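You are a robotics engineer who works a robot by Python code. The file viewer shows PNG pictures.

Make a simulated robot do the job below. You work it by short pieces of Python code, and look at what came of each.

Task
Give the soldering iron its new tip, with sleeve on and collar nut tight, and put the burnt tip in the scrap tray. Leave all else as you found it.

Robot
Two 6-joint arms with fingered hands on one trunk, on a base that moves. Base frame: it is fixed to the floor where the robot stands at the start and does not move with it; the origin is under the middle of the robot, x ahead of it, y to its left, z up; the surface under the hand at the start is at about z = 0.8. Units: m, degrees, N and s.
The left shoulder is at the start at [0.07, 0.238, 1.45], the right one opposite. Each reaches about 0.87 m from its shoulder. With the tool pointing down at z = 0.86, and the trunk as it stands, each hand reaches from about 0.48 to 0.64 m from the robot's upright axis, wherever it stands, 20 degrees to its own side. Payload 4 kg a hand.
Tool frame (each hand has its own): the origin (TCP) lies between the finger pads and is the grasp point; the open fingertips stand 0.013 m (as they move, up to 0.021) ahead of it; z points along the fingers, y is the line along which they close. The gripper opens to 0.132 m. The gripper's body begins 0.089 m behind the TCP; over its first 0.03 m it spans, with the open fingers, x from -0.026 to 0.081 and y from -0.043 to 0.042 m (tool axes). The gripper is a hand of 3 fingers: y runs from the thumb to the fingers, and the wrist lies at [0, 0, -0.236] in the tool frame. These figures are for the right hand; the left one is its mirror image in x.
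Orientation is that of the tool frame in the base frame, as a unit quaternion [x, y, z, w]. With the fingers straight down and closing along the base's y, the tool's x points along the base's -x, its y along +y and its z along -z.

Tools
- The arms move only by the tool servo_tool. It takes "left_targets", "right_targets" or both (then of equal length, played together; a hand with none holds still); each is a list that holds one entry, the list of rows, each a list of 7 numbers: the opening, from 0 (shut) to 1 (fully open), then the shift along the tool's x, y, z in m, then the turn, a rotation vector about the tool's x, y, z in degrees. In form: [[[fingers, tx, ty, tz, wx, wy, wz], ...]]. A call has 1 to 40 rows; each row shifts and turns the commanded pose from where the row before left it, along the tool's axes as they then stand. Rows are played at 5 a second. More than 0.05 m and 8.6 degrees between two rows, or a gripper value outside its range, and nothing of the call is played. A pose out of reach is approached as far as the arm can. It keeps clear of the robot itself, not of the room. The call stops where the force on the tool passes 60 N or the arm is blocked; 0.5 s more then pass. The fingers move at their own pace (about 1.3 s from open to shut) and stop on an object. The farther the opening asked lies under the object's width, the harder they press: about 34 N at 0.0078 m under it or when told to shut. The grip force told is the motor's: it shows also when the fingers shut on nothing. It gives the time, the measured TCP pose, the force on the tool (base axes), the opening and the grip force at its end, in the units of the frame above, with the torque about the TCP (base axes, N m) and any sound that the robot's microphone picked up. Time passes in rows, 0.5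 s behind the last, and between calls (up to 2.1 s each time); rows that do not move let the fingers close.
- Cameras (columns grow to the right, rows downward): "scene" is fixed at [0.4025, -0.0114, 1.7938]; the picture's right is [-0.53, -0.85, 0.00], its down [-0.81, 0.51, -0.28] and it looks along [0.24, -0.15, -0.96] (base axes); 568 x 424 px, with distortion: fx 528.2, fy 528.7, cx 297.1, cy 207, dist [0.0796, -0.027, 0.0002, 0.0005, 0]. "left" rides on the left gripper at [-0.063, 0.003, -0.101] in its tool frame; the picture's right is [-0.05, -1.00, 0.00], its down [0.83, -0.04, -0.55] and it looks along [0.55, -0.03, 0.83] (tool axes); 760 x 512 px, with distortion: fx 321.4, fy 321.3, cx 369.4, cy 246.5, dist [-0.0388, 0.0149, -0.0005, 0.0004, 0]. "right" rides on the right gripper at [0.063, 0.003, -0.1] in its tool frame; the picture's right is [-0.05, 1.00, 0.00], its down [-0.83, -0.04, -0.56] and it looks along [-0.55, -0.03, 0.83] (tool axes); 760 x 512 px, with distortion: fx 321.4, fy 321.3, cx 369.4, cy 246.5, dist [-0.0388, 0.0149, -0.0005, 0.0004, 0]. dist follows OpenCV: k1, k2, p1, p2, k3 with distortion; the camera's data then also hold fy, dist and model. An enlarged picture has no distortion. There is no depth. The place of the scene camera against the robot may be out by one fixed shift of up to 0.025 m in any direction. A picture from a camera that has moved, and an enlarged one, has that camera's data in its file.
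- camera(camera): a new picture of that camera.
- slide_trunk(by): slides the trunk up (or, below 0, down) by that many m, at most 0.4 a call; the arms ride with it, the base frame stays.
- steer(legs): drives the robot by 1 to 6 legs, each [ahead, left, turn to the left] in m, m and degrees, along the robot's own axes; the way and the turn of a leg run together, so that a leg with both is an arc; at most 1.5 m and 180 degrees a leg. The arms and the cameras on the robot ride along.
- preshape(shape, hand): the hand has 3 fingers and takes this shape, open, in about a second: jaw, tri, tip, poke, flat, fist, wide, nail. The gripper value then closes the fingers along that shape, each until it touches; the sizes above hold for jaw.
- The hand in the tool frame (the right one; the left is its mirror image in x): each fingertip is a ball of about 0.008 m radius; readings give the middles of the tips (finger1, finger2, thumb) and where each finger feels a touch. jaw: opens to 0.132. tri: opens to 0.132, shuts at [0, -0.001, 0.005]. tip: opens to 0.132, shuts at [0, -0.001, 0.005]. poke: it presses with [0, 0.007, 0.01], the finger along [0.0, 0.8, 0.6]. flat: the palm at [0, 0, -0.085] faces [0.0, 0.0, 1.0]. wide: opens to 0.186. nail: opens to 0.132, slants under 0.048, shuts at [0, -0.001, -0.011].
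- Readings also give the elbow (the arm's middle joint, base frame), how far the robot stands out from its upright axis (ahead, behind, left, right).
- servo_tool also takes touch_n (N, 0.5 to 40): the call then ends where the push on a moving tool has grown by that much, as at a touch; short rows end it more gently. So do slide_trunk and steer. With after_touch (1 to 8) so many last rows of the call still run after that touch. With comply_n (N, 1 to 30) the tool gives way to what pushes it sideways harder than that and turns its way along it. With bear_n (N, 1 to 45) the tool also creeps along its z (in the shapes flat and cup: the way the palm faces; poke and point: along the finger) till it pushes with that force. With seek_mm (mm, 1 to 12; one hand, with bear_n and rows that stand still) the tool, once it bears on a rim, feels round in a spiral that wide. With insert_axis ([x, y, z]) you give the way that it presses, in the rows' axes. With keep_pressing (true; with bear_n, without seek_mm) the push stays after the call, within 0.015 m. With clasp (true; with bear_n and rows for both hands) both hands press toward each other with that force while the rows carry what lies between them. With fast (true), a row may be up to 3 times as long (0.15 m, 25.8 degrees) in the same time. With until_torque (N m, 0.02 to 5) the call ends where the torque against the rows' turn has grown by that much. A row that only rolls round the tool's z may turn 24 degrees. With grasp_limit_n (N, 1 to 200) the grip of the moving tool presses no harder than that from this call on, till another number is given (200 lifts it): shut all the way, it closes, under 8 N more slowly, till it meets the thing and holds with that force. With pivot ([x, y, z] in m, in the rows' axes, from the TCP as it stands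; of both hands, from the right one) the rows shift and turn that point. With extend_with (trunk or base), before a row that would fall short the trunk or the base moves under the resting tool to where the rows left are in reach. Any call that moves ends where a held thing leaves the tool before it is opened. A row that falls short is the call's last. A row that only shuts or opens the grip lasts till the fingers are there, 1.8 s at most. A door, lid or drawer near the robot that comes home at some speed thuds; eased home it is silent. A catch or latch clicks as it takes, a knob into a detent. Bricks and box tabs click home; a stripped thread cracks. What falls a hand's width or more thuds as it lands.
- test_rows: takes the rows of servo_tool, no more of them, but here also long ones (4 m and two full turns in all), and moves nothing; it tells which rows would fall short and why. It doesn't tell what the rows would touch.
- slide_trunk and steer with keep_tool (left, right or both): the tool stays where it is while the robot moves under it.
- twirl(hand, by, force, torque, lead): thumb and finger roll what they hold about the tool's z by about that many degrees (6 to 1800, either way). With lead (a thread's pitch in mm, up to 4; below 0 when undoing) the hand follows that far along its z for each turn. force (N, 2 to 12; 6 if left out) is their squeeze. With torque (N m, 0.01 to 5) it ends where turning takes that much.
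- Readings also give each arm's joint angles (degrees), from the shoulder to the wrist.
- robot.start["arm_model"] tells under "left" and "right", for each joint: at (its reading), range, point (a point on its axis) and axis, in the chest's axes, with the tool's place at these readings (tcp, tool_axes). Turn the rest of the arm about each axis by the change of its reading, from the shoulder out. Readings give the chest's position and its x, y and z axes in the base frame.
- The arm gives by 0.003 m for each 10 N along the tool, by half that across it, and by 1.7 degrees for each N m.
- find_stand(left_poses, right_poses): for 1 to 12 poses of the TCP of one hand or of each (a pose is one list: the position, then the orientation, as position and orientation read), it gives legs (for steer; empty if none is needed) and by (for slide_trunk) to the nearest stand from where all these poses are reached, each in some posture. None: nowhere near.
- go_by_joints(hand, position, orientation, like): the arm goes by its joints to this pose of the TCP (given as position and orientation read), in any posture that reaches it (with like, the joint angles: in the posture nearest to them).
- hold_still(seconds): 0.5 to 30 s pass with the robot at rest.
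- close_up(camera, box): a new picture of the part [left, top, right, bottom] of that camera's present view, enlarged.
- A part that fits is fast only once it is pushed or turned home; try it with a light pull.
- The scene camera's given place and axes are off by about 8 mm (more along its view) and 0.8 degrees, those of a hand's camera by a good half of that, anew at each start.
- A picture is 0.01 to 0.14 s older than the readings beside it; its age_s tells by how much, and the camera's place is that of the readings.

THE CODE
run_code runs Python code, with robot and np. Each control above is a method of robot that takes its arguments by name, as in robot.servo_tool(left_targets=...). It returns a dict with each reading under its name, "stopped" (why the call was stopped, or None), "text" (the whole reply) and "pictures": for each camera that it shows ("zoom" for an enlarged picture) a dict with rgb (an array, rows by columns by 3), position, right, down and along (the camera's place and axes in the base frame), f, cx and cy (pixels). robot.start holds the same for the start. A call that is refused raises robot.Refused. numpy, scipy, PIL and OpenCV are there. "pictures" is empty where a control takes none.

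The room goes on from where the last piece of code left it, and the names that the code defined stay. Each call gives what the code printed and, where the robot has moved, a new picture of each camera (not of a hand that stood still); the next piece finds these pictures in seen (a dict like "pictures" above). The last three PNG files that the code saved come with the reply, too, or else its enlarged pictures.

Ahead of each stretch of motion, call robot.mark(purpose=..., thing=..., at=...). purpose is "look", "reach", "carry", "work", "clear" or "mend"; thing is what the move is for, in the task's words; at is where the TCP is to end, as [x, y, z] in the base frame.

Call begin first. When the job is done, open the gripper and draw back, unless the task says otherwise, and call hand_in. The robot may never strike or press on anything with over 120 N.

Request:
begin()

```text
The code runs in /workdir/runs/start0.
clock: 0.0
left_position: [0.5429, 0.3005, 1.046]
left_orientation: [0.0, 1.0, 0.0, -0.001]
left_wrist_force: [0.4, -0.3, 0.0]
left_wrist_torque: [0.03, -0.01, 0.03]
left_width: 0.1318
left_finger_force: 0.1
left_shape: jaw
left_fingertips: [[-0.012, 0.0744, 0.0051], [0.0117, 0.0743, 0.005], [0.0001, -0.0748, 0.0044]]
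left_joint angles: [27.0, 9.9, 0.0, 87.3, 9.7, -114.2, 89.4]
left_elbow: [0.2379, 0.2925, 1.1819]
right_position: [0.5983, -0.167, 1.0811]
right_orientation: [0.0, 1.0, 0.0, -0.001]
right_wrist_force: [0.1, 0.0, 0.7]
right_wrist_torque: [0.01, 0.03, 0.0]
right_width: 0.1322
right_finger_force: 0.2
right_shape: jaw
right_fingertips: [[0.012, 0.074, 0.0052], [-0.012, 0.0739, 0.0057], [-0.0005, -0.0748, 0.004]]
right_joint angles: [39.1, -9.3, 0.0, 73.9, -7.8, -113.1, -87.2]
right_elbow: [0.2926, -0.1831, 1.2249]
trunk travel left (down, up): [-0.895, 0.045]
robot x, y, heading: [-0.0022, -0.0026, -0.1]
stands out: [0.638, 0.235, 0.385, 0.3]
chest position: [0.0039, 0.0004, 1.45]
chest axes: [[1.0, 0.0, -0.0031], [0.0, 1.0, -0.0005], [0.0031, 0.0005, 1.0]]
at 0 s; pictures: scene, right, left
```

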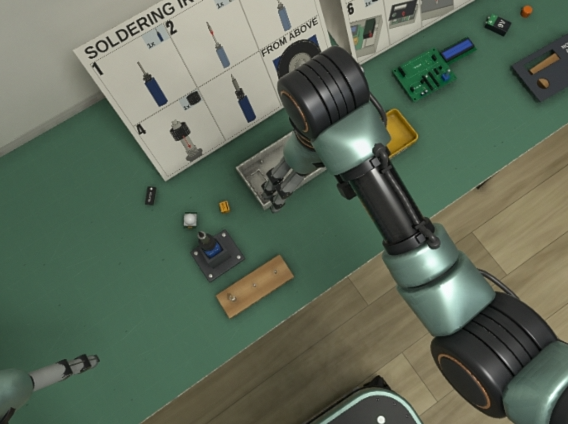

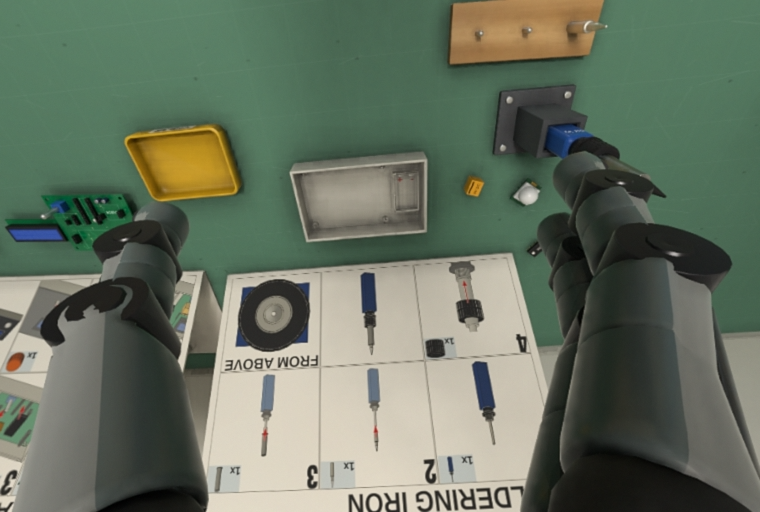

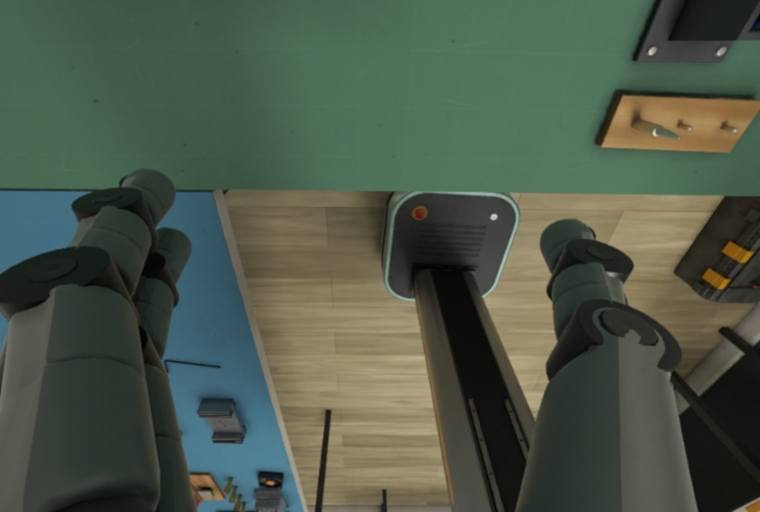

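```python
from PIL import Image
import cv2
def save(p,name,rot=False):
    im=p['rgb']
    if rot: im=im[::-1,::-1]
    Image.fromarray(np.ascontiguousarray(im)).save(name)
print(robot.start.keys())
for k,v in robot.start['pictures'].items():
    print(k,{a:b for a,b in v.items() if a!='rgb'})
print(robot.start['arm_model'])
r=robot.close_up(camera='right',box=[200,250,560,512]); save(r['pictures']['zoom'],'a.png',True)
print({a:b for a,b in r['pictures']['zoom'].items() if a!='rgb'}, r['pictures']['zoom']['rgb'].shape)
r=robot.close_up(camera='scene',box=[170,200,310,330]); save(r['pictures']['zoom'],'b.png')
r=robot.close_up(camera='scene',box=[70,0,350,190]); save(r['pictures']['zoom'],'c.png')
```

```text
dict_keys(['stopped', 'text', 'clock', 'left_position', 'left_orientation', 'left_wrist_force', 'left_wrist_torque', 'left_width', 'left_finger_force', 'left_shape', 'left_fingertips', 'left_joint angles', 'left_elbow', 'right_position', 'right_orientation', 'right_wrist_force', 'right_wrist_torque', 'right_width', 'right_finger_force', 'right_shape', 'right_fingertips', 'right_joint angles', 'right_elbow', 'trunk travel left (down, up)', 'robot x, y, heading', 'stands out', 'chest position', 'chest axes', 'pictures', 'arm_model'])
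scene {'position': array([ 0.4025, -0.0114,  1.7938]), 'right': array([-0.5321, -0.8467,  0.    ]), 'down': array([-0.8126,  0.5107, -0.2808]), 'along': array([ 0.2378, -0.1494, -0.9598]), 'f': 528.2, 'cx': 297.1, 'cy': 207.0, 'fy': 528.7, 'dist': array([ 0.0796, -0.027 ,  0.0002,  0.0005,  0.    ]), 'model': 'radial', 'age_s': 0.119}
right {'position': array([ 0.5364, -0.1635,  1.1828]), 'right': array([ 5.410e-02,  9.986e-01, -1.000e-04]), 'down': array([ 0.8318, -0.045 ,  0.5532]), 'along': array([ 0.5524, -0.03  , -0.833 ]), 'f': 321.4, 'cx': 369.4, 'cy': 246.5, 'fy': 321.3, 'dist': array([-0.0388,  0.0149, -0.0005,  0.0004,  0.    ]), 'model': 'radial', 'age_s': 0.116}
left {'position': array([0.6062, 0.3058, 1.1482]), 'right': array([ 5.050e-02, -9.987e-01,  3.000e-04]), 'down': array([-0.8302, -0.0418,  0.5558]), 'along': array([-0.5551, -0.0284, -0.8313]), 'f': 321.4, 'cx': 369.4, 'cy': 246.5, 'fy': 321.3, 'dist': array([-0.0388,  0.0149, -0.0005,  0.0004,  0.    ]), 'model': 'radial', 'age_s': 0.136}
{'left': {'at': [26.98, 9.94, 0.0, 87.34, 9.71, -114.25, 89.45], 'range': [[-66.0, 170.0], [-23.0, 147.0], [0.0, 0.0], [2.0, 144.0], [-164.0, 164.0], [-115.0, 115.0], [-172.0, 172.0]], 'point': [[0.0655, 0.1672, 0.0007], [0.0655, 0.237, 0.0008], [0.1087, 0.2536, -0.0835], [0.2362, 0.2925, -0.2665], [0.3403, 0.2984, -0.2514], [0.5354, 0.3001, -0.1623], [0.5357, 0.3001, -0.2173]], 'axis': [[0.0, -1.0, -0.0005], [0.8897, -0.0002, 0.4565], [0.0, 0.0, 0.0], [0.0788, -0.9849, -0.1541], [-0.9096, -0.0078, -0.4153], [0.0089, -1.0, -0.0006], [-0.0051, -0.0006, 1.0]], 'slides': [False, False, False, False, False, False, False], 'tcp': [0.5366, 0.3003, -0.3986], 'tool_axes': [[-1.0, 0.0008, -0.0051], [0.0008, 1.0, 0.0006], [0.0051, 0.0006, -1.0]]}, 'right': {'at': [39.14, -9.26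, 0.0, 73.88, -7.8, -113.07, -87.23], 'range': [[-66.0, 170.0], [-23.0, 147.0], [0.0, 0.0], [2.0, 144.0], [-164.0, 164.0], [-115.0, 115.0], [-172.0, 172.0]], 'point': [[0.0655, -0.1685, 0.0006], [0.0655, -0.2383, 0.0005], [0.1256, -0.2228, -0.0729], [0.2891, -0.1867, -0.2252], [0.3932, -0.1776, -0.2124], [0.5899, -0.168, -0.1273], [0.5901, -0.168, -0.1823]], 'axis': [[0.0, -1.0, -0.0005], [-0.7737, 0.0003, -0.6336], [0.0, 0.0, 0.0], [0.1019, -0.9869, -0.1249], [0.9169, 0.0445, 0.3967], [0.0486, -0.9988, -0.0003], [0.0052, 0.0006, -1.0]], 'slides': [False, False, False, False, False, False, False], 'tcp': [0.5911, -0.1679, -0.3637], 'tool_axes': [[-1.0, -0.0003, -0.0052], [-0.0003, 1.0, 0.0006], [0.0052, 0.0006, -1.0]]}}
{'position': array([ 0.5364, -0.1635,  1.1828]), 'right': array([ 5.410e-02,  9.986e-01, -1.000e-04]), 'down': array([ 0.8318, -0.045 ,  0.5532]), 'along': array([ 0.5524, -0.03  , -0.833 ]), 'f': 610.2, 'cx': 359.6, 'cy': -6.8, 'age_s': 0.116} (511, 760, 3)
at 0 s; pictures: a.png, b.png, c.png
```

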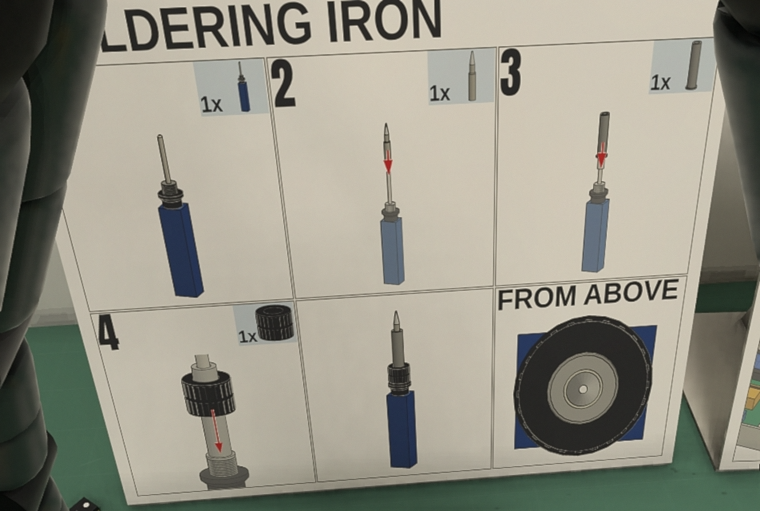

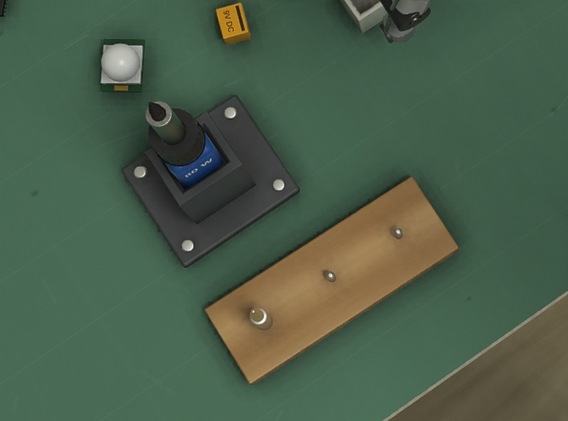

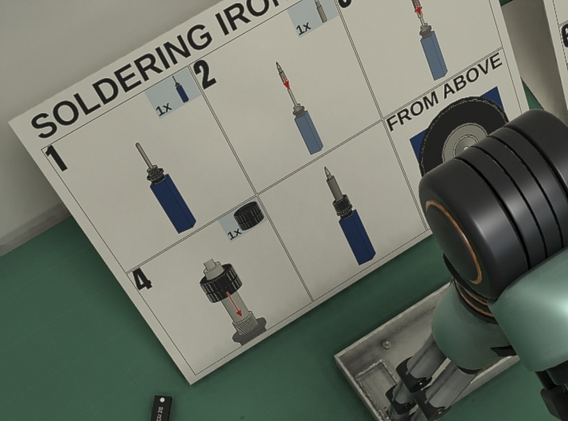

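```python
Z={}
def cu(cam,box,name,rot=False):
    r=robot.close_up(camera=cam,box=box); p=r['pictures']['zoom']; Z[name]=p; save(p,name+'.png',rot); return p
cu('right',[480,70,680,205],'a')
cu('right',[440,0,640,100],'b')
cu('left',[590,60,760,175],'c')
```

```text
at 0 s; pictures: a.png, b.png, c.png
```

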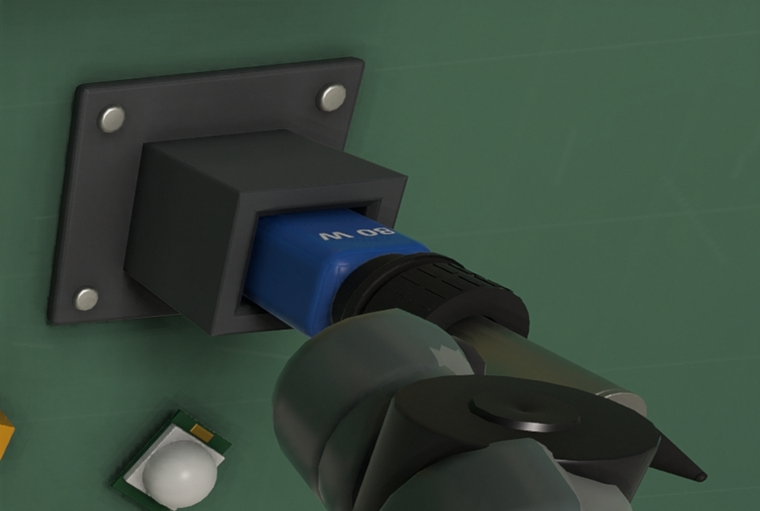

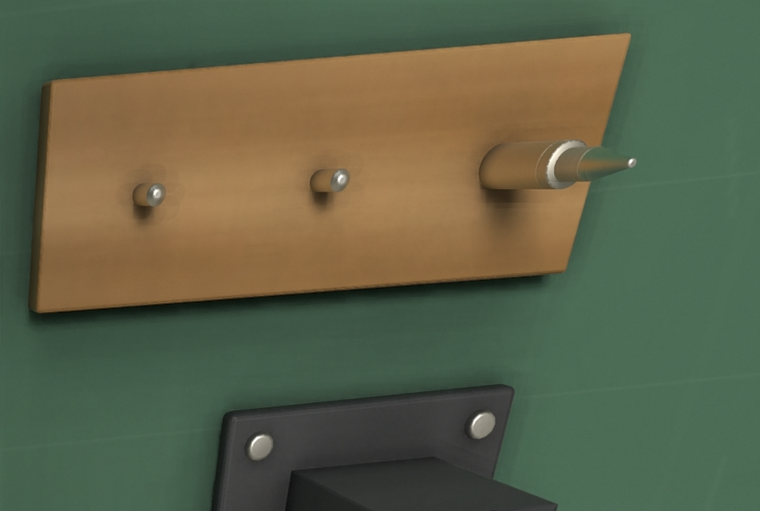

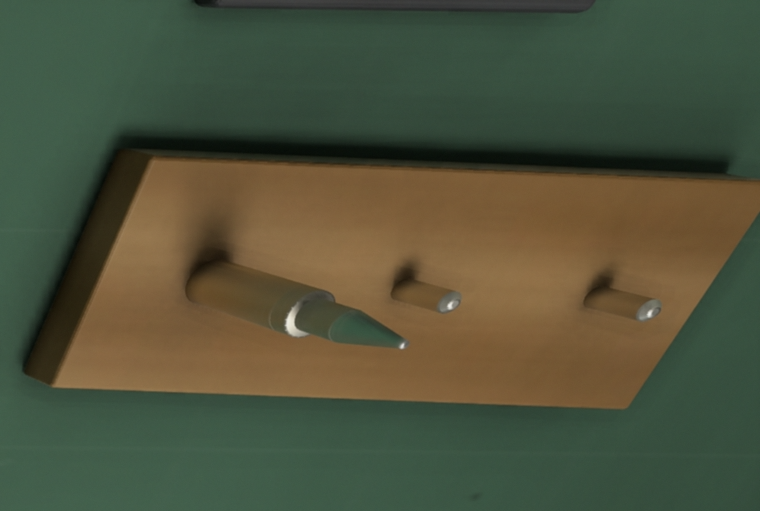

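```python
cu('right',[110,100,270,210],'d',True)
cu('right',[280,130,440,250],'e',True)
cu('scene',[180,215,255,285],'f')
```

```text
at 0 s; pictures: d.png, e.png, f.png
```

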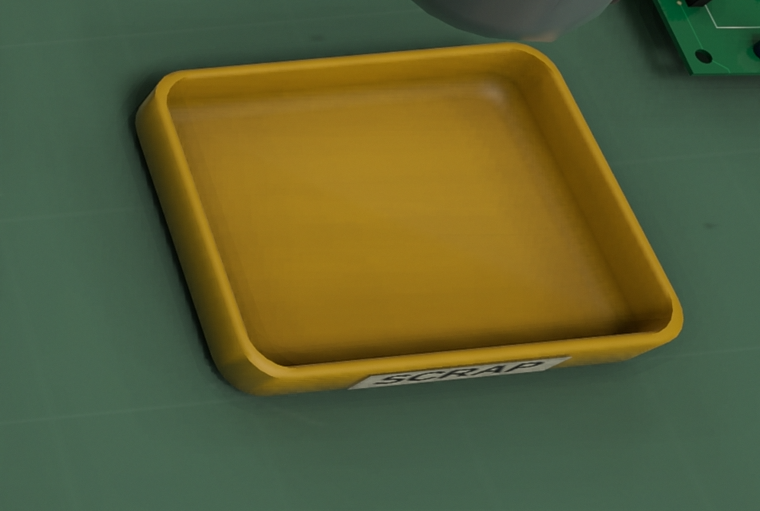

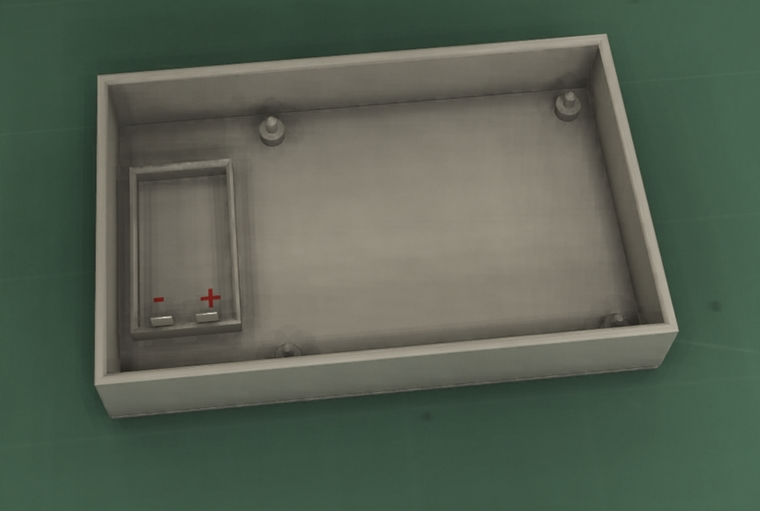

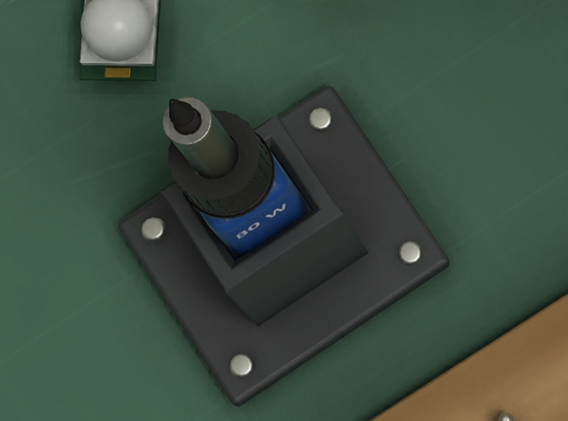

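```python
def ray(p,u,v):
    if 'dist' in p and p.get('dist') is not None:
        K=np.array([[p['f'],0,p['cx']],[0,p.get('fy',p['f']),p['cy']],[0,0,1]])
        x,y=cv2.undistortPoints(np.array([[[u,v]]],float),K,np.array(p['dist']))[0,0]
    else:
        x=(u-p['cx'])/p['f']; y=(v-p['cy'])/p['f']
    d=p['right']*x+p['down']*y+p['along']
    return np.array(p['position'],float), d/np.linalg.norm(d)
def tri(*rs):
    A=np.zeros((3,3));b=np.zeros(3)
    for o,d in rs:
        M=np.eye(3)-np.outer(d,d);A+=M;b+=M@o
    X=np.linalg.solve(A,b)
    return X.round(4),[round(float(np.linalg.norm(np.cross(X-o,d))),4) for o,d in rs]
def onz(r,z):
    o,d=r; return (o+d*(z-o[2])/d[2]).round(4)
def proj(p,X):
    d=np.array(X)-p['position']; x=d@p['right']/(d@p['along']); y=d@p['down']/(d@p['along'])
    if 'dist' in p:
        k1,k2,p1,p2,k3=p['dist']; r2=x*x+y*y; s=1+k1*r2+k2*r2*r2
        x,y=x*s+2*p1*x*y+p2*(r2+2*x*x), y*s+p1*(r2+2*y*y)+2*p2*x*y
    return np.array([p['cx']+p['f']*x,p['cy']+p['f']*y]).round(1)
g=cu('scene',[170,200,310,330],'g')
a,b,c,f=Z['a'],Z['b'],Z['c'],Z['f']
print('newtip top',tri(ray(b,632,162),ray(c,403,345)),tri(ray(b,632,162),ray(c,403,345),ray(g,256,313)))
print('peg2 top',tri(ray(b,341,179),ray(c,452,302)),tri(ray(b,341,179),ray(c,452,302),ray(g,330,276)))
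print('peg3 top',tri(ray(b,156,194),ray(c,653,310)),tri(ray(b,156,194),ray(c,653,310),ray(g,398,232)))
print('board corner far-left',tri(ray(b,566,270),ray(c,153,157)),tri(ray(b,566,270),ray(c,153,157),ray(g,206,311)))
print('board corner near-left',tri(ray(b,631,34),ray(c,54,386)),tri(ray(b,631,34),ray(c,54,386),ray(g,250,383)))
print('board corner near-right',tri(ray(b,52,80),ray(c,627,408)),tri(ray(b,52,80),ray(c,627,408),ray(g,459,247)))
print('old tip top',tri(ray(a,703,477),ray(f,172,102)))
print('screws',tri(ray(a,333,97),ray(f,240,365)),tri(ray(a,112,118),ray(f,410,252)),tri(ray(a,86,299),ray(f,320,118)))
print('holder top corners',tri(ray(a,408,177),ray(f,226,292)),tri(ray(a,238,191),ray(f,343,214)),tri(ray(a,212,335),ray(f,278,117)))
cu('left',[620,0,760,90],'h')
cu('scene',[190,222,230,262],'i')
cu('scene',[220,275,290,310],'j')
```

```text
newtip top (array([0.5425, 0.0311, 0.8668]), [0.0036, 0.0036]) (array([0.5468, 0.0294, 0.8689]), [0.0079, 0.0026, 0.009])
peg2 top (array([ 0.5429, -0.0143,  0.8257]), [0.004, 0.004]) (array([ 0.5479, -0.015 ,  0.8286]), [0.009, 0.0024, 0.01])
peg3 top (array([ 0.5436, -0.0597,  0.8261]), [0.0041, 0.0041]) (array([ 0.5486, -0.0603,  0.8291]), [0.0091, 0.0024, 0.0101])
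board corner far-left (array([0.5668, 0.0566, 0.8112]), [0.0041, 0.0041]) (array([0.5713, 0.055 , 0.8136]), [0.0088, 0.0023, 0.0096])
board corner near-left (array([0.517 , 0.0554, 0.8118]), [0.0037, 0.0037]) (array([0.5224, 0.054 , 0.8152]), [0.0088, 0.0034, 0.0104])
board corner near-right (array([ 0.5187, -0.0849,  0.8128]), [0.0041, 0.0041]) (array([ 0.5243, -0.0854,  0.8165]), [0.0094, 0.0032, 0.0108])
old tip top (array([0.6366, 0.0157, 1.0036]), [0.0077, 0.0077])
screws (array([0.6073, 0.0418, 0.8219]), [0.0094, 0.0094]) (array([ 0.6091, -0.02  ,  0.8249]), [0.0095, 0.0095]) (array([ 0.6634, -0.0157,  0.8139]), [0.0096, 0.0096])
holder top corners (array([0.616 , 0.0323, 0.8791]), [0.0087, 0.0087]) (array([ 0.6177, -0.0078,  0.8782]), [0.0091, 0.0091]) (array([ 0.6547, -0.0048,  0.8741]), [0.0086, 0.0086])
at 0 s; pictures: h.png, i.png, j.png
```

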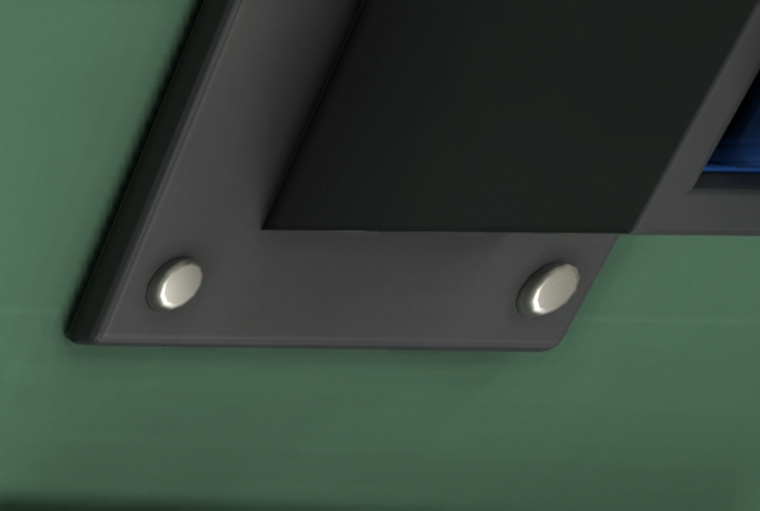

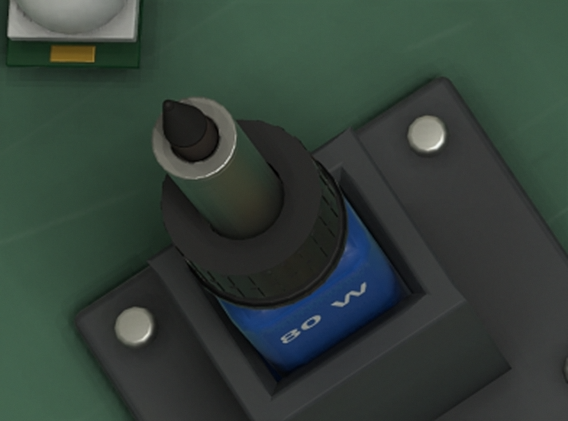

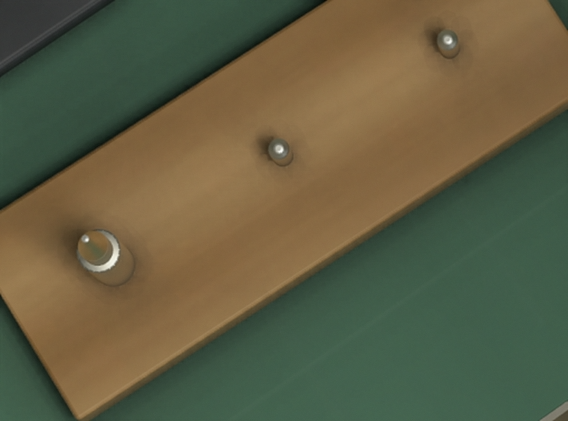

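```python
from scipy.spatial.transform import Rotation as Rot
from scipy.optimize import least_squares
AM=robot.start['arm_model']
def fk(hand,q):
    m=AM[hand]; R=np.eye(3); t=np.zeros(3)
    for i in range(7):
        ax=np.array(m['axis'][i])
        if np.linalg.norm(ax)<.5: continue
        Ri=Rot.from_rotvec(ax/np.linalg.norm(ax)*np.radians(q[i]-m['at'][i])).as_matrix(); p=np.array(m['point'][i])
        t=t+R@(p-Ri@p); R=R@Ri
    return R@np.array(m['tcp'])+t, R@np.array(m['tool_axes']).T
def Rdown(yaw=0): return Rot.from_euler('z',yaw,degrees=True).as_matrix()@np.diag([-1.,1,-1])
def ik(hand,P,R,chest):
    m=AM[hand]
    def res(x):
        q=[x[0],x[1],0,x[2],x[3],x[4],x[5]]; p,Rr=fk(hand,q)
        return np.r_[(p+chest-P)*10,Rot.from_matrix(Rr@R.T).as_rotvec()]
    x0=np.array(m['at'])[[0,1,3,4,5,6]]
    s=least_squares(res,x0)
    return s.x.round(0),round(float(np.linalg.norm(s.fun)),3)
S=robot.start['pictures']
print('scrap',onz(ray(S['right'],188,165),0.803),[onz(ray(S['right'],u,v),0.82) for u,v in [(124,138),(222,123),(243,192),(152,201)]])
print('sheet',onz(ray(S['right'],514,254),0.8),onz(ray(S['right'],228,275),0.8))
print('table edge',onz(ray(S['left'],300,190),0.8),'base front',onz(ray(S['scene'],375,385),0.25))
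for dx,dz in [(0,0),(0.07,0),(0.09,0),(0.07,0.04),(0.1,0.03),(0.06,-0.03)]:
    print('--',dx,dz); ch=np.array([0.004+dx,0,1.45+dz])
    for h,P in [('left',(.63,.012,.925)),('left',(.63,.012,1.04)),('left',(.67,.2,1.04)),('right',(.63,.012,.96)),('right',(.63,.012,1.07)),('right',(.545,.03,.835)),('right',(.545,-.015,1.0)),('right',(.6,-.167,1.07)),('right',(.65,-.36,.83))]:
        print(h,P,*ik(h,np.array(P),Rdown(),ch))
```

```text
scrap [ 0.6563 -0.3932  0.803 ] [array([ 0.6157, -0.4447,  0.82  ]), array([ 0.6069, -0.3284,  0.82  ]), array([ 0.6886, -0.327 ,  0.82  ]), array([ 0.6937, -0.4459,  0.82  ])]
sheet [0.8149 0.0332 0.8   ] [ 0.831  -0.3965  0.8   ]
table edge [0.449 0.379 0.8  ] base front [ 0.2404 -0.162   0.25  ]
-- 0 0
left (0.63, 0.012, 0.925) [ 56. -20.  11. -11. -62. 111.] 0.136
left (0.63, 0.012, 1.04) [ 56. -22.  31. -12. -89. 109.] 0.0
left (0.67, 0.2, 1.04) [ 57.  -4.  33.  -2. -91.  93.] 0.0
right (0.63, 0.012, 0.96) [ 59. -22.  11. -12. -66. -67.] 0.109
right (0.63, 0.012, 1.07) [ 60. -24.  29. -12. -91. -69.] 0.0
right (0.545, 0.03, 0.835) [ 44. -23.  11. -19. -53. -63.] 0.124
right (0.545, -0.015, 1.0) [ 30. -28.  65. -24. -98. -79.] 0.0
right (0.6, -0.167, 1.07) [  39.   -9.   70.   -7. -110.  -87.] 0.0
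right (0.65, -0.36, 0.83) [  47.   10.   11.    7.  -43. -101.] 0.341
-- 0.07 0
left (0.63, 0.012, 0.925) [ 36. -23.  44. -19. -83. 107.] 0.0
left (0.63, 0.012, 1.04) [  34.  -28.   66.  -23. -102.  102.] 0.0
left (0.67, 0.2, 1.04) [  38.   -5.   68.   -4. -106.   92.] 0.0
right (0.63, 0.012, 0.96) [ 36. -27.  47. -21. -87. -72.] 0.0
right (0.63, 0.012, 1.07) [  37.  -31.   65.  -25. -105.  -77.] 0.0
right (0.545, 0.03, 0.835) [ 24. -28.  41. -27. -70. -68.] 0.0
right (0.545, -0.015, 1.0) [  14.  -36.   85.  -35. -100.  -87.] 0.0
right (0.6, -0.167, 1.07) [  27.  -12.   91.  -12. -118.  -90.] 0.0
right (0.65, -0.36, 0.83) [  47.   11.   11.    8.  -56. -102.] 0.055
-- 0.09 0
left (0.63, 0.012, 0.925) [ 30. -25.  53. -21. -86. 105.] 0.0
left (0.63, 0.012, 1.04) [  30.  -30.   72.  -27. -104.   99.] 0.0
left (0.67, 0.2, 1.04) [  34.   -5.   75.   -4. -109.   91.] 0.0
right (0.63, 0.012, 0.96) [ 31. -29.  56. -24. -90. -74.] 0.0
right (0.63, 0.012, 1.07) [  32.  -34.   71.  -29. -106.  -79.] 0.0
right (0.545, 0.03, 0.835) [ 18. -29.  49. -29. -72. -70.] 0.0
right (0.545, -0.015, 1.0) [  9. -39.  89. -39. -99. -90.] 0.0
right (0.6, -0.167, 1.07) [  23.  -13.   96.  -14. -120.  -92.] 0.0
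right (0.65, -0.36, 0.83) [  40.   11.   24.   10.  -64. -101.] 0.0
-- 0.07 0.04
left (0.63, 0.012, 0.925) [ 42. -21.  27. -17. -72. 110.] 0.0
left (0.63, 0.012, 1.04) [ 34. -27.  60. -22. -96. 103.] 0.0
left (0.67, 0.2, 1.04) [  36.   -4.   63.   -4. -100.   92.] 0.0
right (0.63, 0.012, 0.96) [ 40. -25.  35. -19. -79. -69.] 0.0
right (0.63, 0.012, 1.07) [ 36. -30.  60. -24. -99. -75.] 0.0
right (0.545, 0.03, 0.835) [ 38. -25.  11. -24. -53. -59.] 0.016
right (0.545, -0.015, 1.0) [ 13. -33.  79. -32. -95. -84.] 0.0
right (0.6, -0.167, 1.07) [  24.  -11.   87.  -11. -112.  -89.] 0.0
right (0.65, -0.36, 0.83) [  42.   10.   11.    9.  -45. -102.] 0.184
-- 0.1 0.03
left (0.63, 0.012, 0.925) [ 29. -24.  49. -21. -81. 106.] 0.0
left (0.63, 0.012, 1.04) [  27.  -30.   71.  -27. -100.   99.] 0.0
left (0.67, 0.2, 1.04) [  30.   -5.   75.   -4. -105.   91.] 0.0
right (0.63, 0.012, 0.96) [ 29. -28.  53. -24. -86. -74.] 0.0
right (0.63, 0.012, 1.07) [  29.  -34.   71.  -30. -103.  -79.] 0.0
right (0.545, 0.03, 0.835) [ 20. -28.  41. -29. -66. -67.] 0.0
right (0.545, -0.015, 1.0) [  7. -38.  88. -38. -95. -89.] 0.0
right (0.6, -0.167, 1.07) [  19.  -13.   96.  -14. -116.  -92.] 0.0
right (0.65, -0.36, 0.83) [  43.   11.   11.   10.  -53. -103.] 0.035
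-- 0.06 -0.03
left (0.63, 0.012, 0.925) [ 37. -24.  47. -19. -87. 106.] 0.0
left (0.63, 0.012, 1.04) [  38.  -28.   65.  -23. -106.  102.] 0.0
left (0.67, 0.2, 1.04) [  41.   -5.   68.   -4. -109.   92.] 0.0
right (0.63, 0.012, 0.96) [ 39. -27.  49. -21. -91. -73.] 0.0
right (0.63, 0.012, 1.07) [  41.  -31.   64.  -24. -108.  -76.] 0.0
right (0.545, 0.03, 0.835) [ 23. -29.  48. -27. -76. -70.] 0.0
right (0.545, -0.015, 1.0) [  17.  -37.   86.  -36. -104.  -87.] 0.0
right (0.6, -0.167, 1.07) [  31.  -12.   91.  -12. -122.  -90.] 0.0
right (0.65, -0.36, 0.83) [  50.   11.   11.    8.  -61. -102.] 0.011
at 0 s; pictures: none, as the robot has not moved
```

```python
poses=[(.63,.012,.92),(.63,.012,1.07),(.545,.03,.835),(.545,.03,.95),(.545,-.015,1.0),(.545,-.06,.82),(.645,-.375,.85),(.63,-.15,1.03)]
q=[0,1,0,0]
print(robot.find_stand(right_poses=[list(p)+q for p in poses])['text'])
rng=np.array(AM['right']['range'])[[0,1,3,4,5,6]]
out=[]
for dx in (0.06,0.09,0.12):
  for dy in (0.06,0.09,0.12,0.15):
    for dz in (0,-0.03,-0.06):
      for hd in (0,):
        Rb=Rot.from_euler('z',hd,degrees=True).as_matrix()
        mg=[];
        for P in poses:
            Pl=Rb.T@(np.array(P)-[dx,dy,0])
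            x,e=ik('right',Pl,Rb.T@Rdown(),np.array([0.004,0,1.45+dz]))
            m=min((x-rng[:,0])[[0,1,3,4,5]].min(),(rng[:,1]-x).min(),x[2]-18) if e<0.002 else -100*e-10
            mg.append(m)
        out.append((min(mg),dx,dy,dz,hd,np.round(mg)))
out.sort(key=lambda t:-t[0])
for o in out[:14]: print(o)
```

```text
legs: None
by: None
(np.float64(-5.0), 0.12, 0.12, 0, 0, array([ 6., -1.,  3., -5., -1., 15.,  1.,  1.]))
(np.float64(-8.0), 0.09, 0.12, -0.06, 0, array([ 5., -8.,  1., -6., -3., 14., 14., -6.]))
(np.float64(-8.0), 0.12, 0.12, -0.03, 0, array([ 5., -5.,  1., -8., -2., 14., 20., -4.]))
(np.float64(-8.0), 0.12, 0.15, -0.03, 0, array([ 9., -8.,  5., -2., -1., 19.,  7., -3.]))
(np.float64(-9.0), 0.09, 0.09, -0.03, 0, array([ 3., -2., -1., -9., -5., 11., 10., -2.]))
(np.float64(-10.0), 0.09, 0.06, 0, 0, array([  1.,  -5.,  -2., -10.,  -8.,   9.,  -2.,   3.]))
(np.float64(-10.0), 0.12, 0.09, 0, 0, array([  2.,  -4.,  -1., -10.,  -7.,  11.,  16.,   0.]))
(np.float64(-10.0), 0.12, 0.12, -0.06, 0, array([  3., -10.,  -1., -10.,  -4.,  13.,  30.,  -9.]))
(-10.6, 0.06, 0.09, -0.06, 0, array([  4.,  -3.,   0.,  -7.,  -3.,  11., -11.,  -3.]))
(-10.8, 0.09, 0.15, -0.06, 0, array([  9.,  -9.,   5.,  -1.,  -6.,  19., -11.,  -5.]))
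(np.float64(-11.0), 0.06, 0.06, -0.06, 0, array([  1.,  -3.,  -3., -11.,  -8.,   7.,  12.,  -3.]))
(np.float64(-11.0), 0.09, 0.09, -0.06, 0, array([  2.,  -6.,  -2., -11.,  -7.,  10.,  23.,  -6.]))
(-11.8, 0.09, 0.12, -0.03, 0, array([  6.,  -4.,   3.,  -4.,   1.,  15., -12.,  -2.]))
(np.float64(-12.0), 0.12, 0.15, -0.06, 0, array([  8., -12.,   3.,  -4.,  -6.,  18.,  22.,  -8.]))
at 0 s; pictures: scene
```

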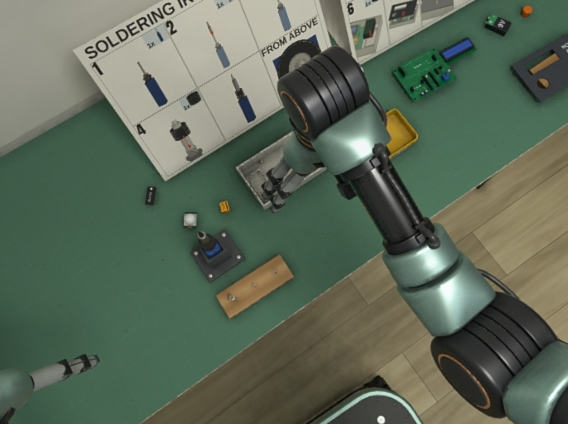

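```python
def Rlean(deg,az):  # fingers lean toward azimuth az
    ax=np.array([np.sin(np.radians(az)),-np.cos(np.radians(az)),0])
    return Rot.from_rotvec(ax*np.radians(deg)).as_matrix()@Rdown()
print(Rlean(30,-30)[:,2])
poses=[((.63,.012,.92),Rdown()),((.63,.012,1.06),Rdown()),((.545,.03,.835),Rdown()),((.545,.03,.93),Rdown()),((.55,-.015,.97),Rdown()),((.545,-.06,.82),Rdown()),((.645,-.375,.84),Rlean(35,-30)),((.62,-.10,1.02),Rdown())]
out=[]
for dx in (0.05,0.08,0.11):
  for dy in (0.12,0.15,0.18,0.21):
    for dz in (0.02,0,-0.03):
        mg=[]
        for P,R in poses:
            x,e=ik('right',np.array(P),R,np.array([0.004+dx,dy,1.45+dz]))
            m=min((x-rng[:,0])[[0,1,3,4,5]].min(),(rng[:,1]-x).min(),x[2]-18) if e<0.002 else -100*e-10
            mg.append(m)
        out.append((float(min(mg)),dx,dy,dz,np.round(mg)))
out.sort(key=lambda t:-t[0])
for o in out[:14]: print(o)
```

```text
[ 0.4330127 -0.25      -0.8660254]
(5.0, 0.05, 0.15, 0, array([12.,  5., 10.,  6., 11., 20., 18.,  8.]))
(4.0, 0.05, 0.18, 0, array([15.,  4., 13., 10., 10., 23.,  6.,  8.]))
(4.0, 0.08, 0.15, 0.02, array([12.,  4.,  9.,  5., 11., 20., 22.,  8.]))
(3.0, 0.05, 0.12, 0.02, array([10.,  6.,  7.,  3.,  8., 17., 15., 11.]))
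(3.0, 0.08, 0.18, 0.02, array([15.,  3., 12.,  9., 12., 23., 13.,  8.]))
(2.0, 0.05, 0.12, 0, array([ 9.,  6.,  6.,  2.,  7., 16., 25.,  8.]))
(2.0, 0.05, 0.15, 0.02, array([13.,  8., 10.,  7., 12., 20.,  2., 11.]))
(2.0, 0.11, 0.15, 0.02, array([10.,  2.,  8.,  3.,  9., 19., 33.,  5.]))
(1.0, 0.05, 0.12, -0.03, array([ 9.,  2.,  5.,  1.,  6., 16., 36.,  3.]))
(1.0, 0.08, 0.12, 0.02, array([ 8.,  4.,  6.,  1.,  6., 16., 29.,  8.]))
(1.0, 0.08, 0.15, 0, array([11.,  1.,  8.,  4.,  9., 20., 31.,  5.]))
(1.0, 0.11, 0.18, 0.02, array([14.,  1., 12.,  8., 11., 23., 26.,  6.]))
(0.0, 0.05, 0.15, -0.03, array([12.,  0.,  8.,  5.,  6., 20., 31.,  3.]))
(0.0, 0.08, 0.12, 0, array([ 8.,  3.,  5.,  0.,  5., 16., 36.,  5.]))
at 0 s; pictures: none, as the robot has not moved
```

```python
st=robot.start
def pose(r,h='right'):
    return np.array(r[h+'_position']),Rot.from_quat(r[h+'_orientation']).as_matrix()
P0,R0=pose(st)
cam=S['right']
print('cam in tool',R0.T@(cam['position']-P0),R0.T@cam['right'],R0.T@cam['down'],R0.T@cam['along'])
def overlay(p,pts,name,rad=None):
    im=p['rgb'].copy()
    for X in pts:
        u,v=proj(p,X); cv2.drawMarker(im,(int(round(u)),int(round(v))),(255,0,0),cv2.MARKER_CROSS,9,1)
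        if rad:
            d=np.array(X)-p['position']; n=d/np.linalg.norm(d); e1=np.cross(n,[0,1,0.1]); e1/=np.linalg.norm(e1); e2=np.cross(n,e1)
            c=np.array([proj(p,X+rad*(np.cos(t)*e1+np.sin(t)*e2)) for t in np.linspace(0,6.283,60)])
            cv2.polylines(im,[c.round().astype(np.int32)],True,(255,255,0),1)
    Image.fromarray(im).save(name)
tips=[P0+R0@np.array(t) for t in st['right_fingertips']]
p1=cu('right',[100,170,230,270],'t1'); overlay(p1,tips,'t1.png',0.008)
p2=cu('right',[500,130,660,280],'t2'); overlay(p2,tips,'t2.png',0.008)
k=cu('right',[380,230,560,390],'k')
Z['k2']=robot.close_up(camera='right',box=[200,250,380,390])['pictures']['zoom']
Z['k3']=robot.close_up(camera='right',box=[440,140,580,230])['pictures']['zoom']
```

```text
cam in tool [ 0.06210328  0.0035     -0.101576  ] [-5.41000918e-02  9.98600000e-01 -8.20009180e-06] [-0.83069194 -0.045      -0.55486249] [-0.55406489 -0.03        0.83189354]
at 0 s; pictures: t1.png, t2.png, k.png
```

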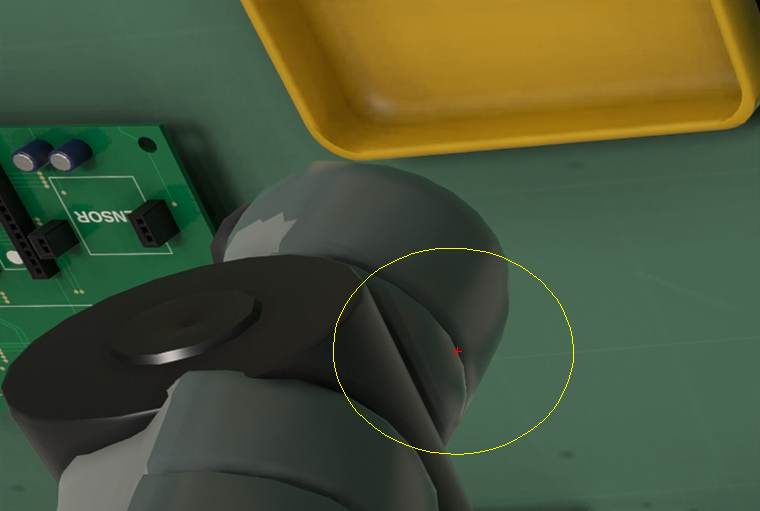

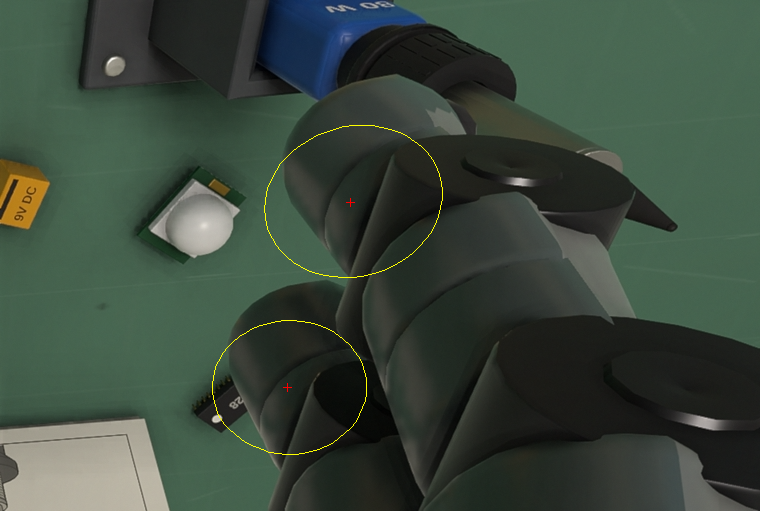

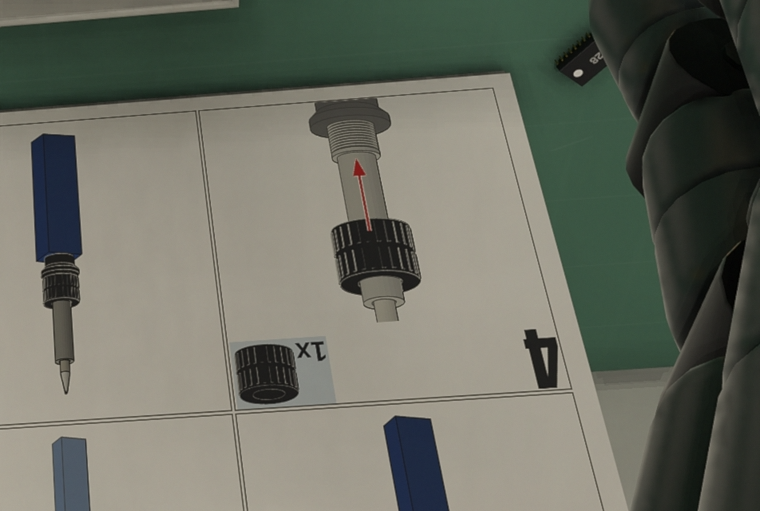

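```python
robot.mark(purpose='reach',thing='collar nut',at=[0.63,0.012,0.93])
r=robot.steer(legs=[[0.05,0.15,0]])
print(r['text'])
r=robot.preshape(shape='tip',hand='right')
print(r['text'])
last=r
```

```text
clock: 2.1
left_position: [0.5919, 0.4532, 1.046]
left_orientation: [0.0, 1.0, -0.001, -0.001]
left_wrist_force: [-0.6, -0.6, -0.4]
left_wrist_torque: [-0.03, -0.03, -0.03]
left_width: 0.1318
left_finger_force: 0.1
left_shape: jaw
left_fingertips: [[-0.012, 0.0744, 0.0051], [0.0117, 0.0743, 0.005], [0.0001, -0.0748, 0.0044]]
left_joint angles: [27.0, 10.0, 0.0, 87.3, 9.8, -114.3, 89.4]
left_elbow: [0.286, 0.4451, 1.1821]
right_position: [0.6469, -0.014, 1.0817]
right_orientation: [-0.001, 1.0, -0.001, -0.001]
right_wrist_force: [0.3, 0.3, 0.5]
right_wrist_torque: [0.0, 0.0, 0.01]
right_width: 0.1322
right_finger_force: 0.2
right_shape: jaw
right_fingertips: [[0.012, 0.074, 0.0052], [-0.012, 0.0739, 0.0057], [-0.0005, -0.0748, 0.004]]
right_joint angles: [39.2, -9.3, 0.0, 73.8, -7.9, -113.1, -87.2]
right_elbow: [0.3412, -0.0315, 1.2208]
trunk travel left (down, up): [-0.895, 0.045]
robot x, y, heading: [0.0493, 0.151, 0.0]
stands out: [0.638, 0.261, 0.385, 0.299]
chest position: [0.0531, 0.1525, 1.4485]
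chest axes: [[1.0, 0.0017, -0.0034], [-0.0017, 1.0, -0.0009], [0.0034, 0.0009, 1.0]]
clock: 3.0
left_position: [0.5916, 0.4527, 1.0462]
left_orientation: [0.0, 1.0, 0.0, -0.001]
left_wrist_force: [-1.1, 0.2, -0.2]
left_wrist_torque: [-0.04, 0.02, 0.01]
left_width: 0.1318
left_finger_force: 0.0
left_shape: jaw
left_fingertips: [[-0.012, 0.0744, 0.0051], [0.0117, 0.0743, 0.005], [0.0001, -0.0748, 0.0044]]
left_joint angles: [27.0, 10.0, 0.0, 87.3, 9.8, -114.3, 89.4]
left_elbow: [0.286, 0.4451, 1.1821]
right_position: [0.6461, -0.0145, 1.0805]
right_orientation: [-0.001, 1.0, 0.0, -0.001]
right_wrist_force: [0.3, 0.5, 0.7]
right_wrist_torque: [-0.02, 0.03, 0.01]
right_width: 0.1322
right_finger_force: 0.1
right_shape: tip
right_fingertips: [[0.012, 0.074, 0.0052], [-0.012, 0.0739, 0.0057], [-0.0005, -0.0748, 0.004]]
right_joint angles: [39.2, -9.3, 0.0, 73.8, -7.8, -113.1, -87.2]
right_elbow: [0.3412, -0.0315, 1.2208]
trunk travel left (down, up): [-0.895, 0.045]
robot x, y, heading: [0.0493, 0.1509, 0.0]
stands out: [0.638, 0.261, 0.385, 0.3]
chest position: [0.0534, 0.1513, 1.4482]
chest axes: [[1.0, 0.0015, -0.003], [-0.0015, 1.0, -0.0003], [0.003, 0.0003, 1.0]]
at 3 s; pictures: scene, right, left
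```

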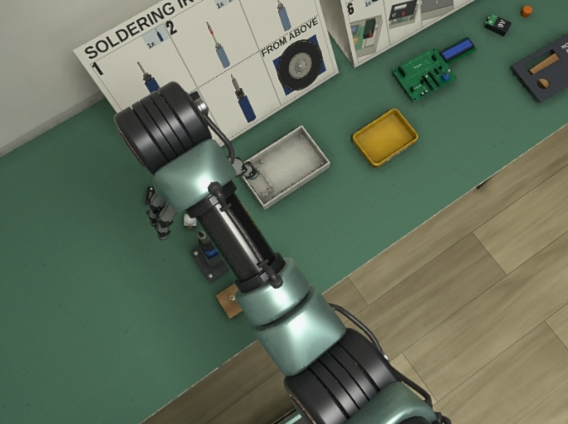

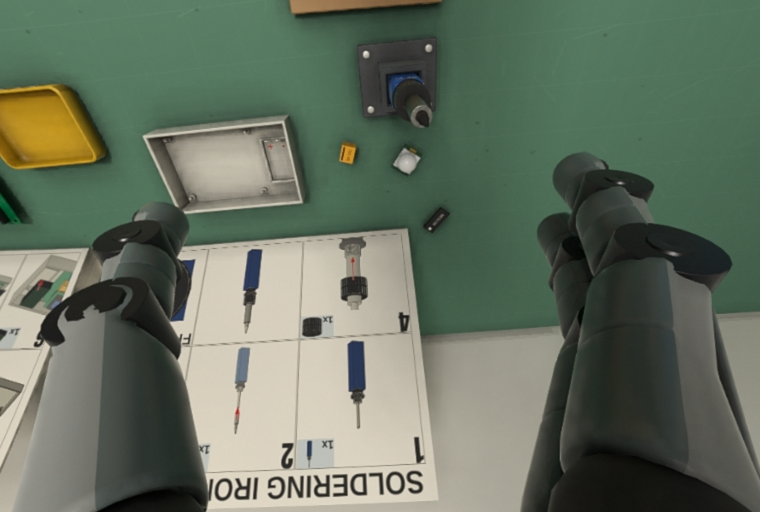

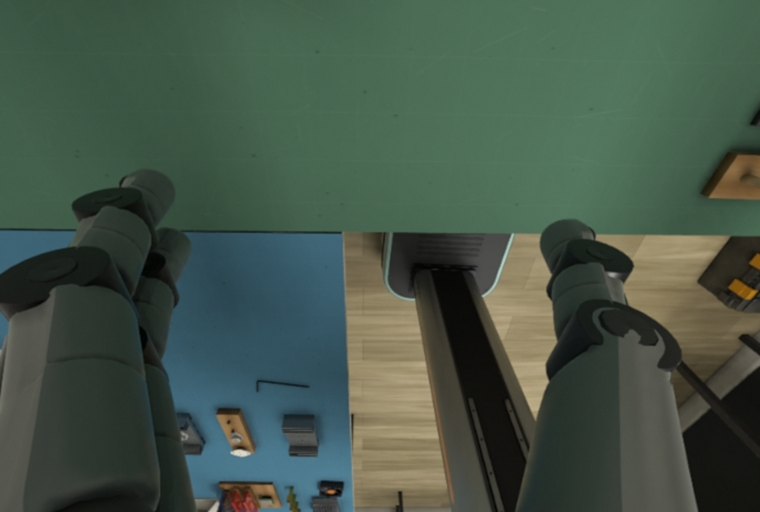

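```python
V2=seen['right']
print({a:b for a,b in V2.items() if a!='rgb'})
cu('right',[335,30,485,131],'a2')
cu('right',[130,100,320,228],'e2')
cu('right',[280,200,460,360],'k2b')
```

```text
{'position': array([ 0.5849, -0.0134,  1.1836]), 'right': array([ 0.05  ,  0.9987, -0.0015]), 'down': array([ 0.8317, -0.0408,  0.5538]), 'along': array([ 0.5531, -0.029 , -0.8327]), 'f': 321.4, 'cx': 369.4, 'cy': 246.5, 'fy': 321.3, 'dist': array([-0.0388,  0.0149, -0.0005,  0.0004,  0.    ]), 'model': 'radial', 'age_s': 0.131}
at 3 s; pictures: a2.png, e2.png, k2b.png
```

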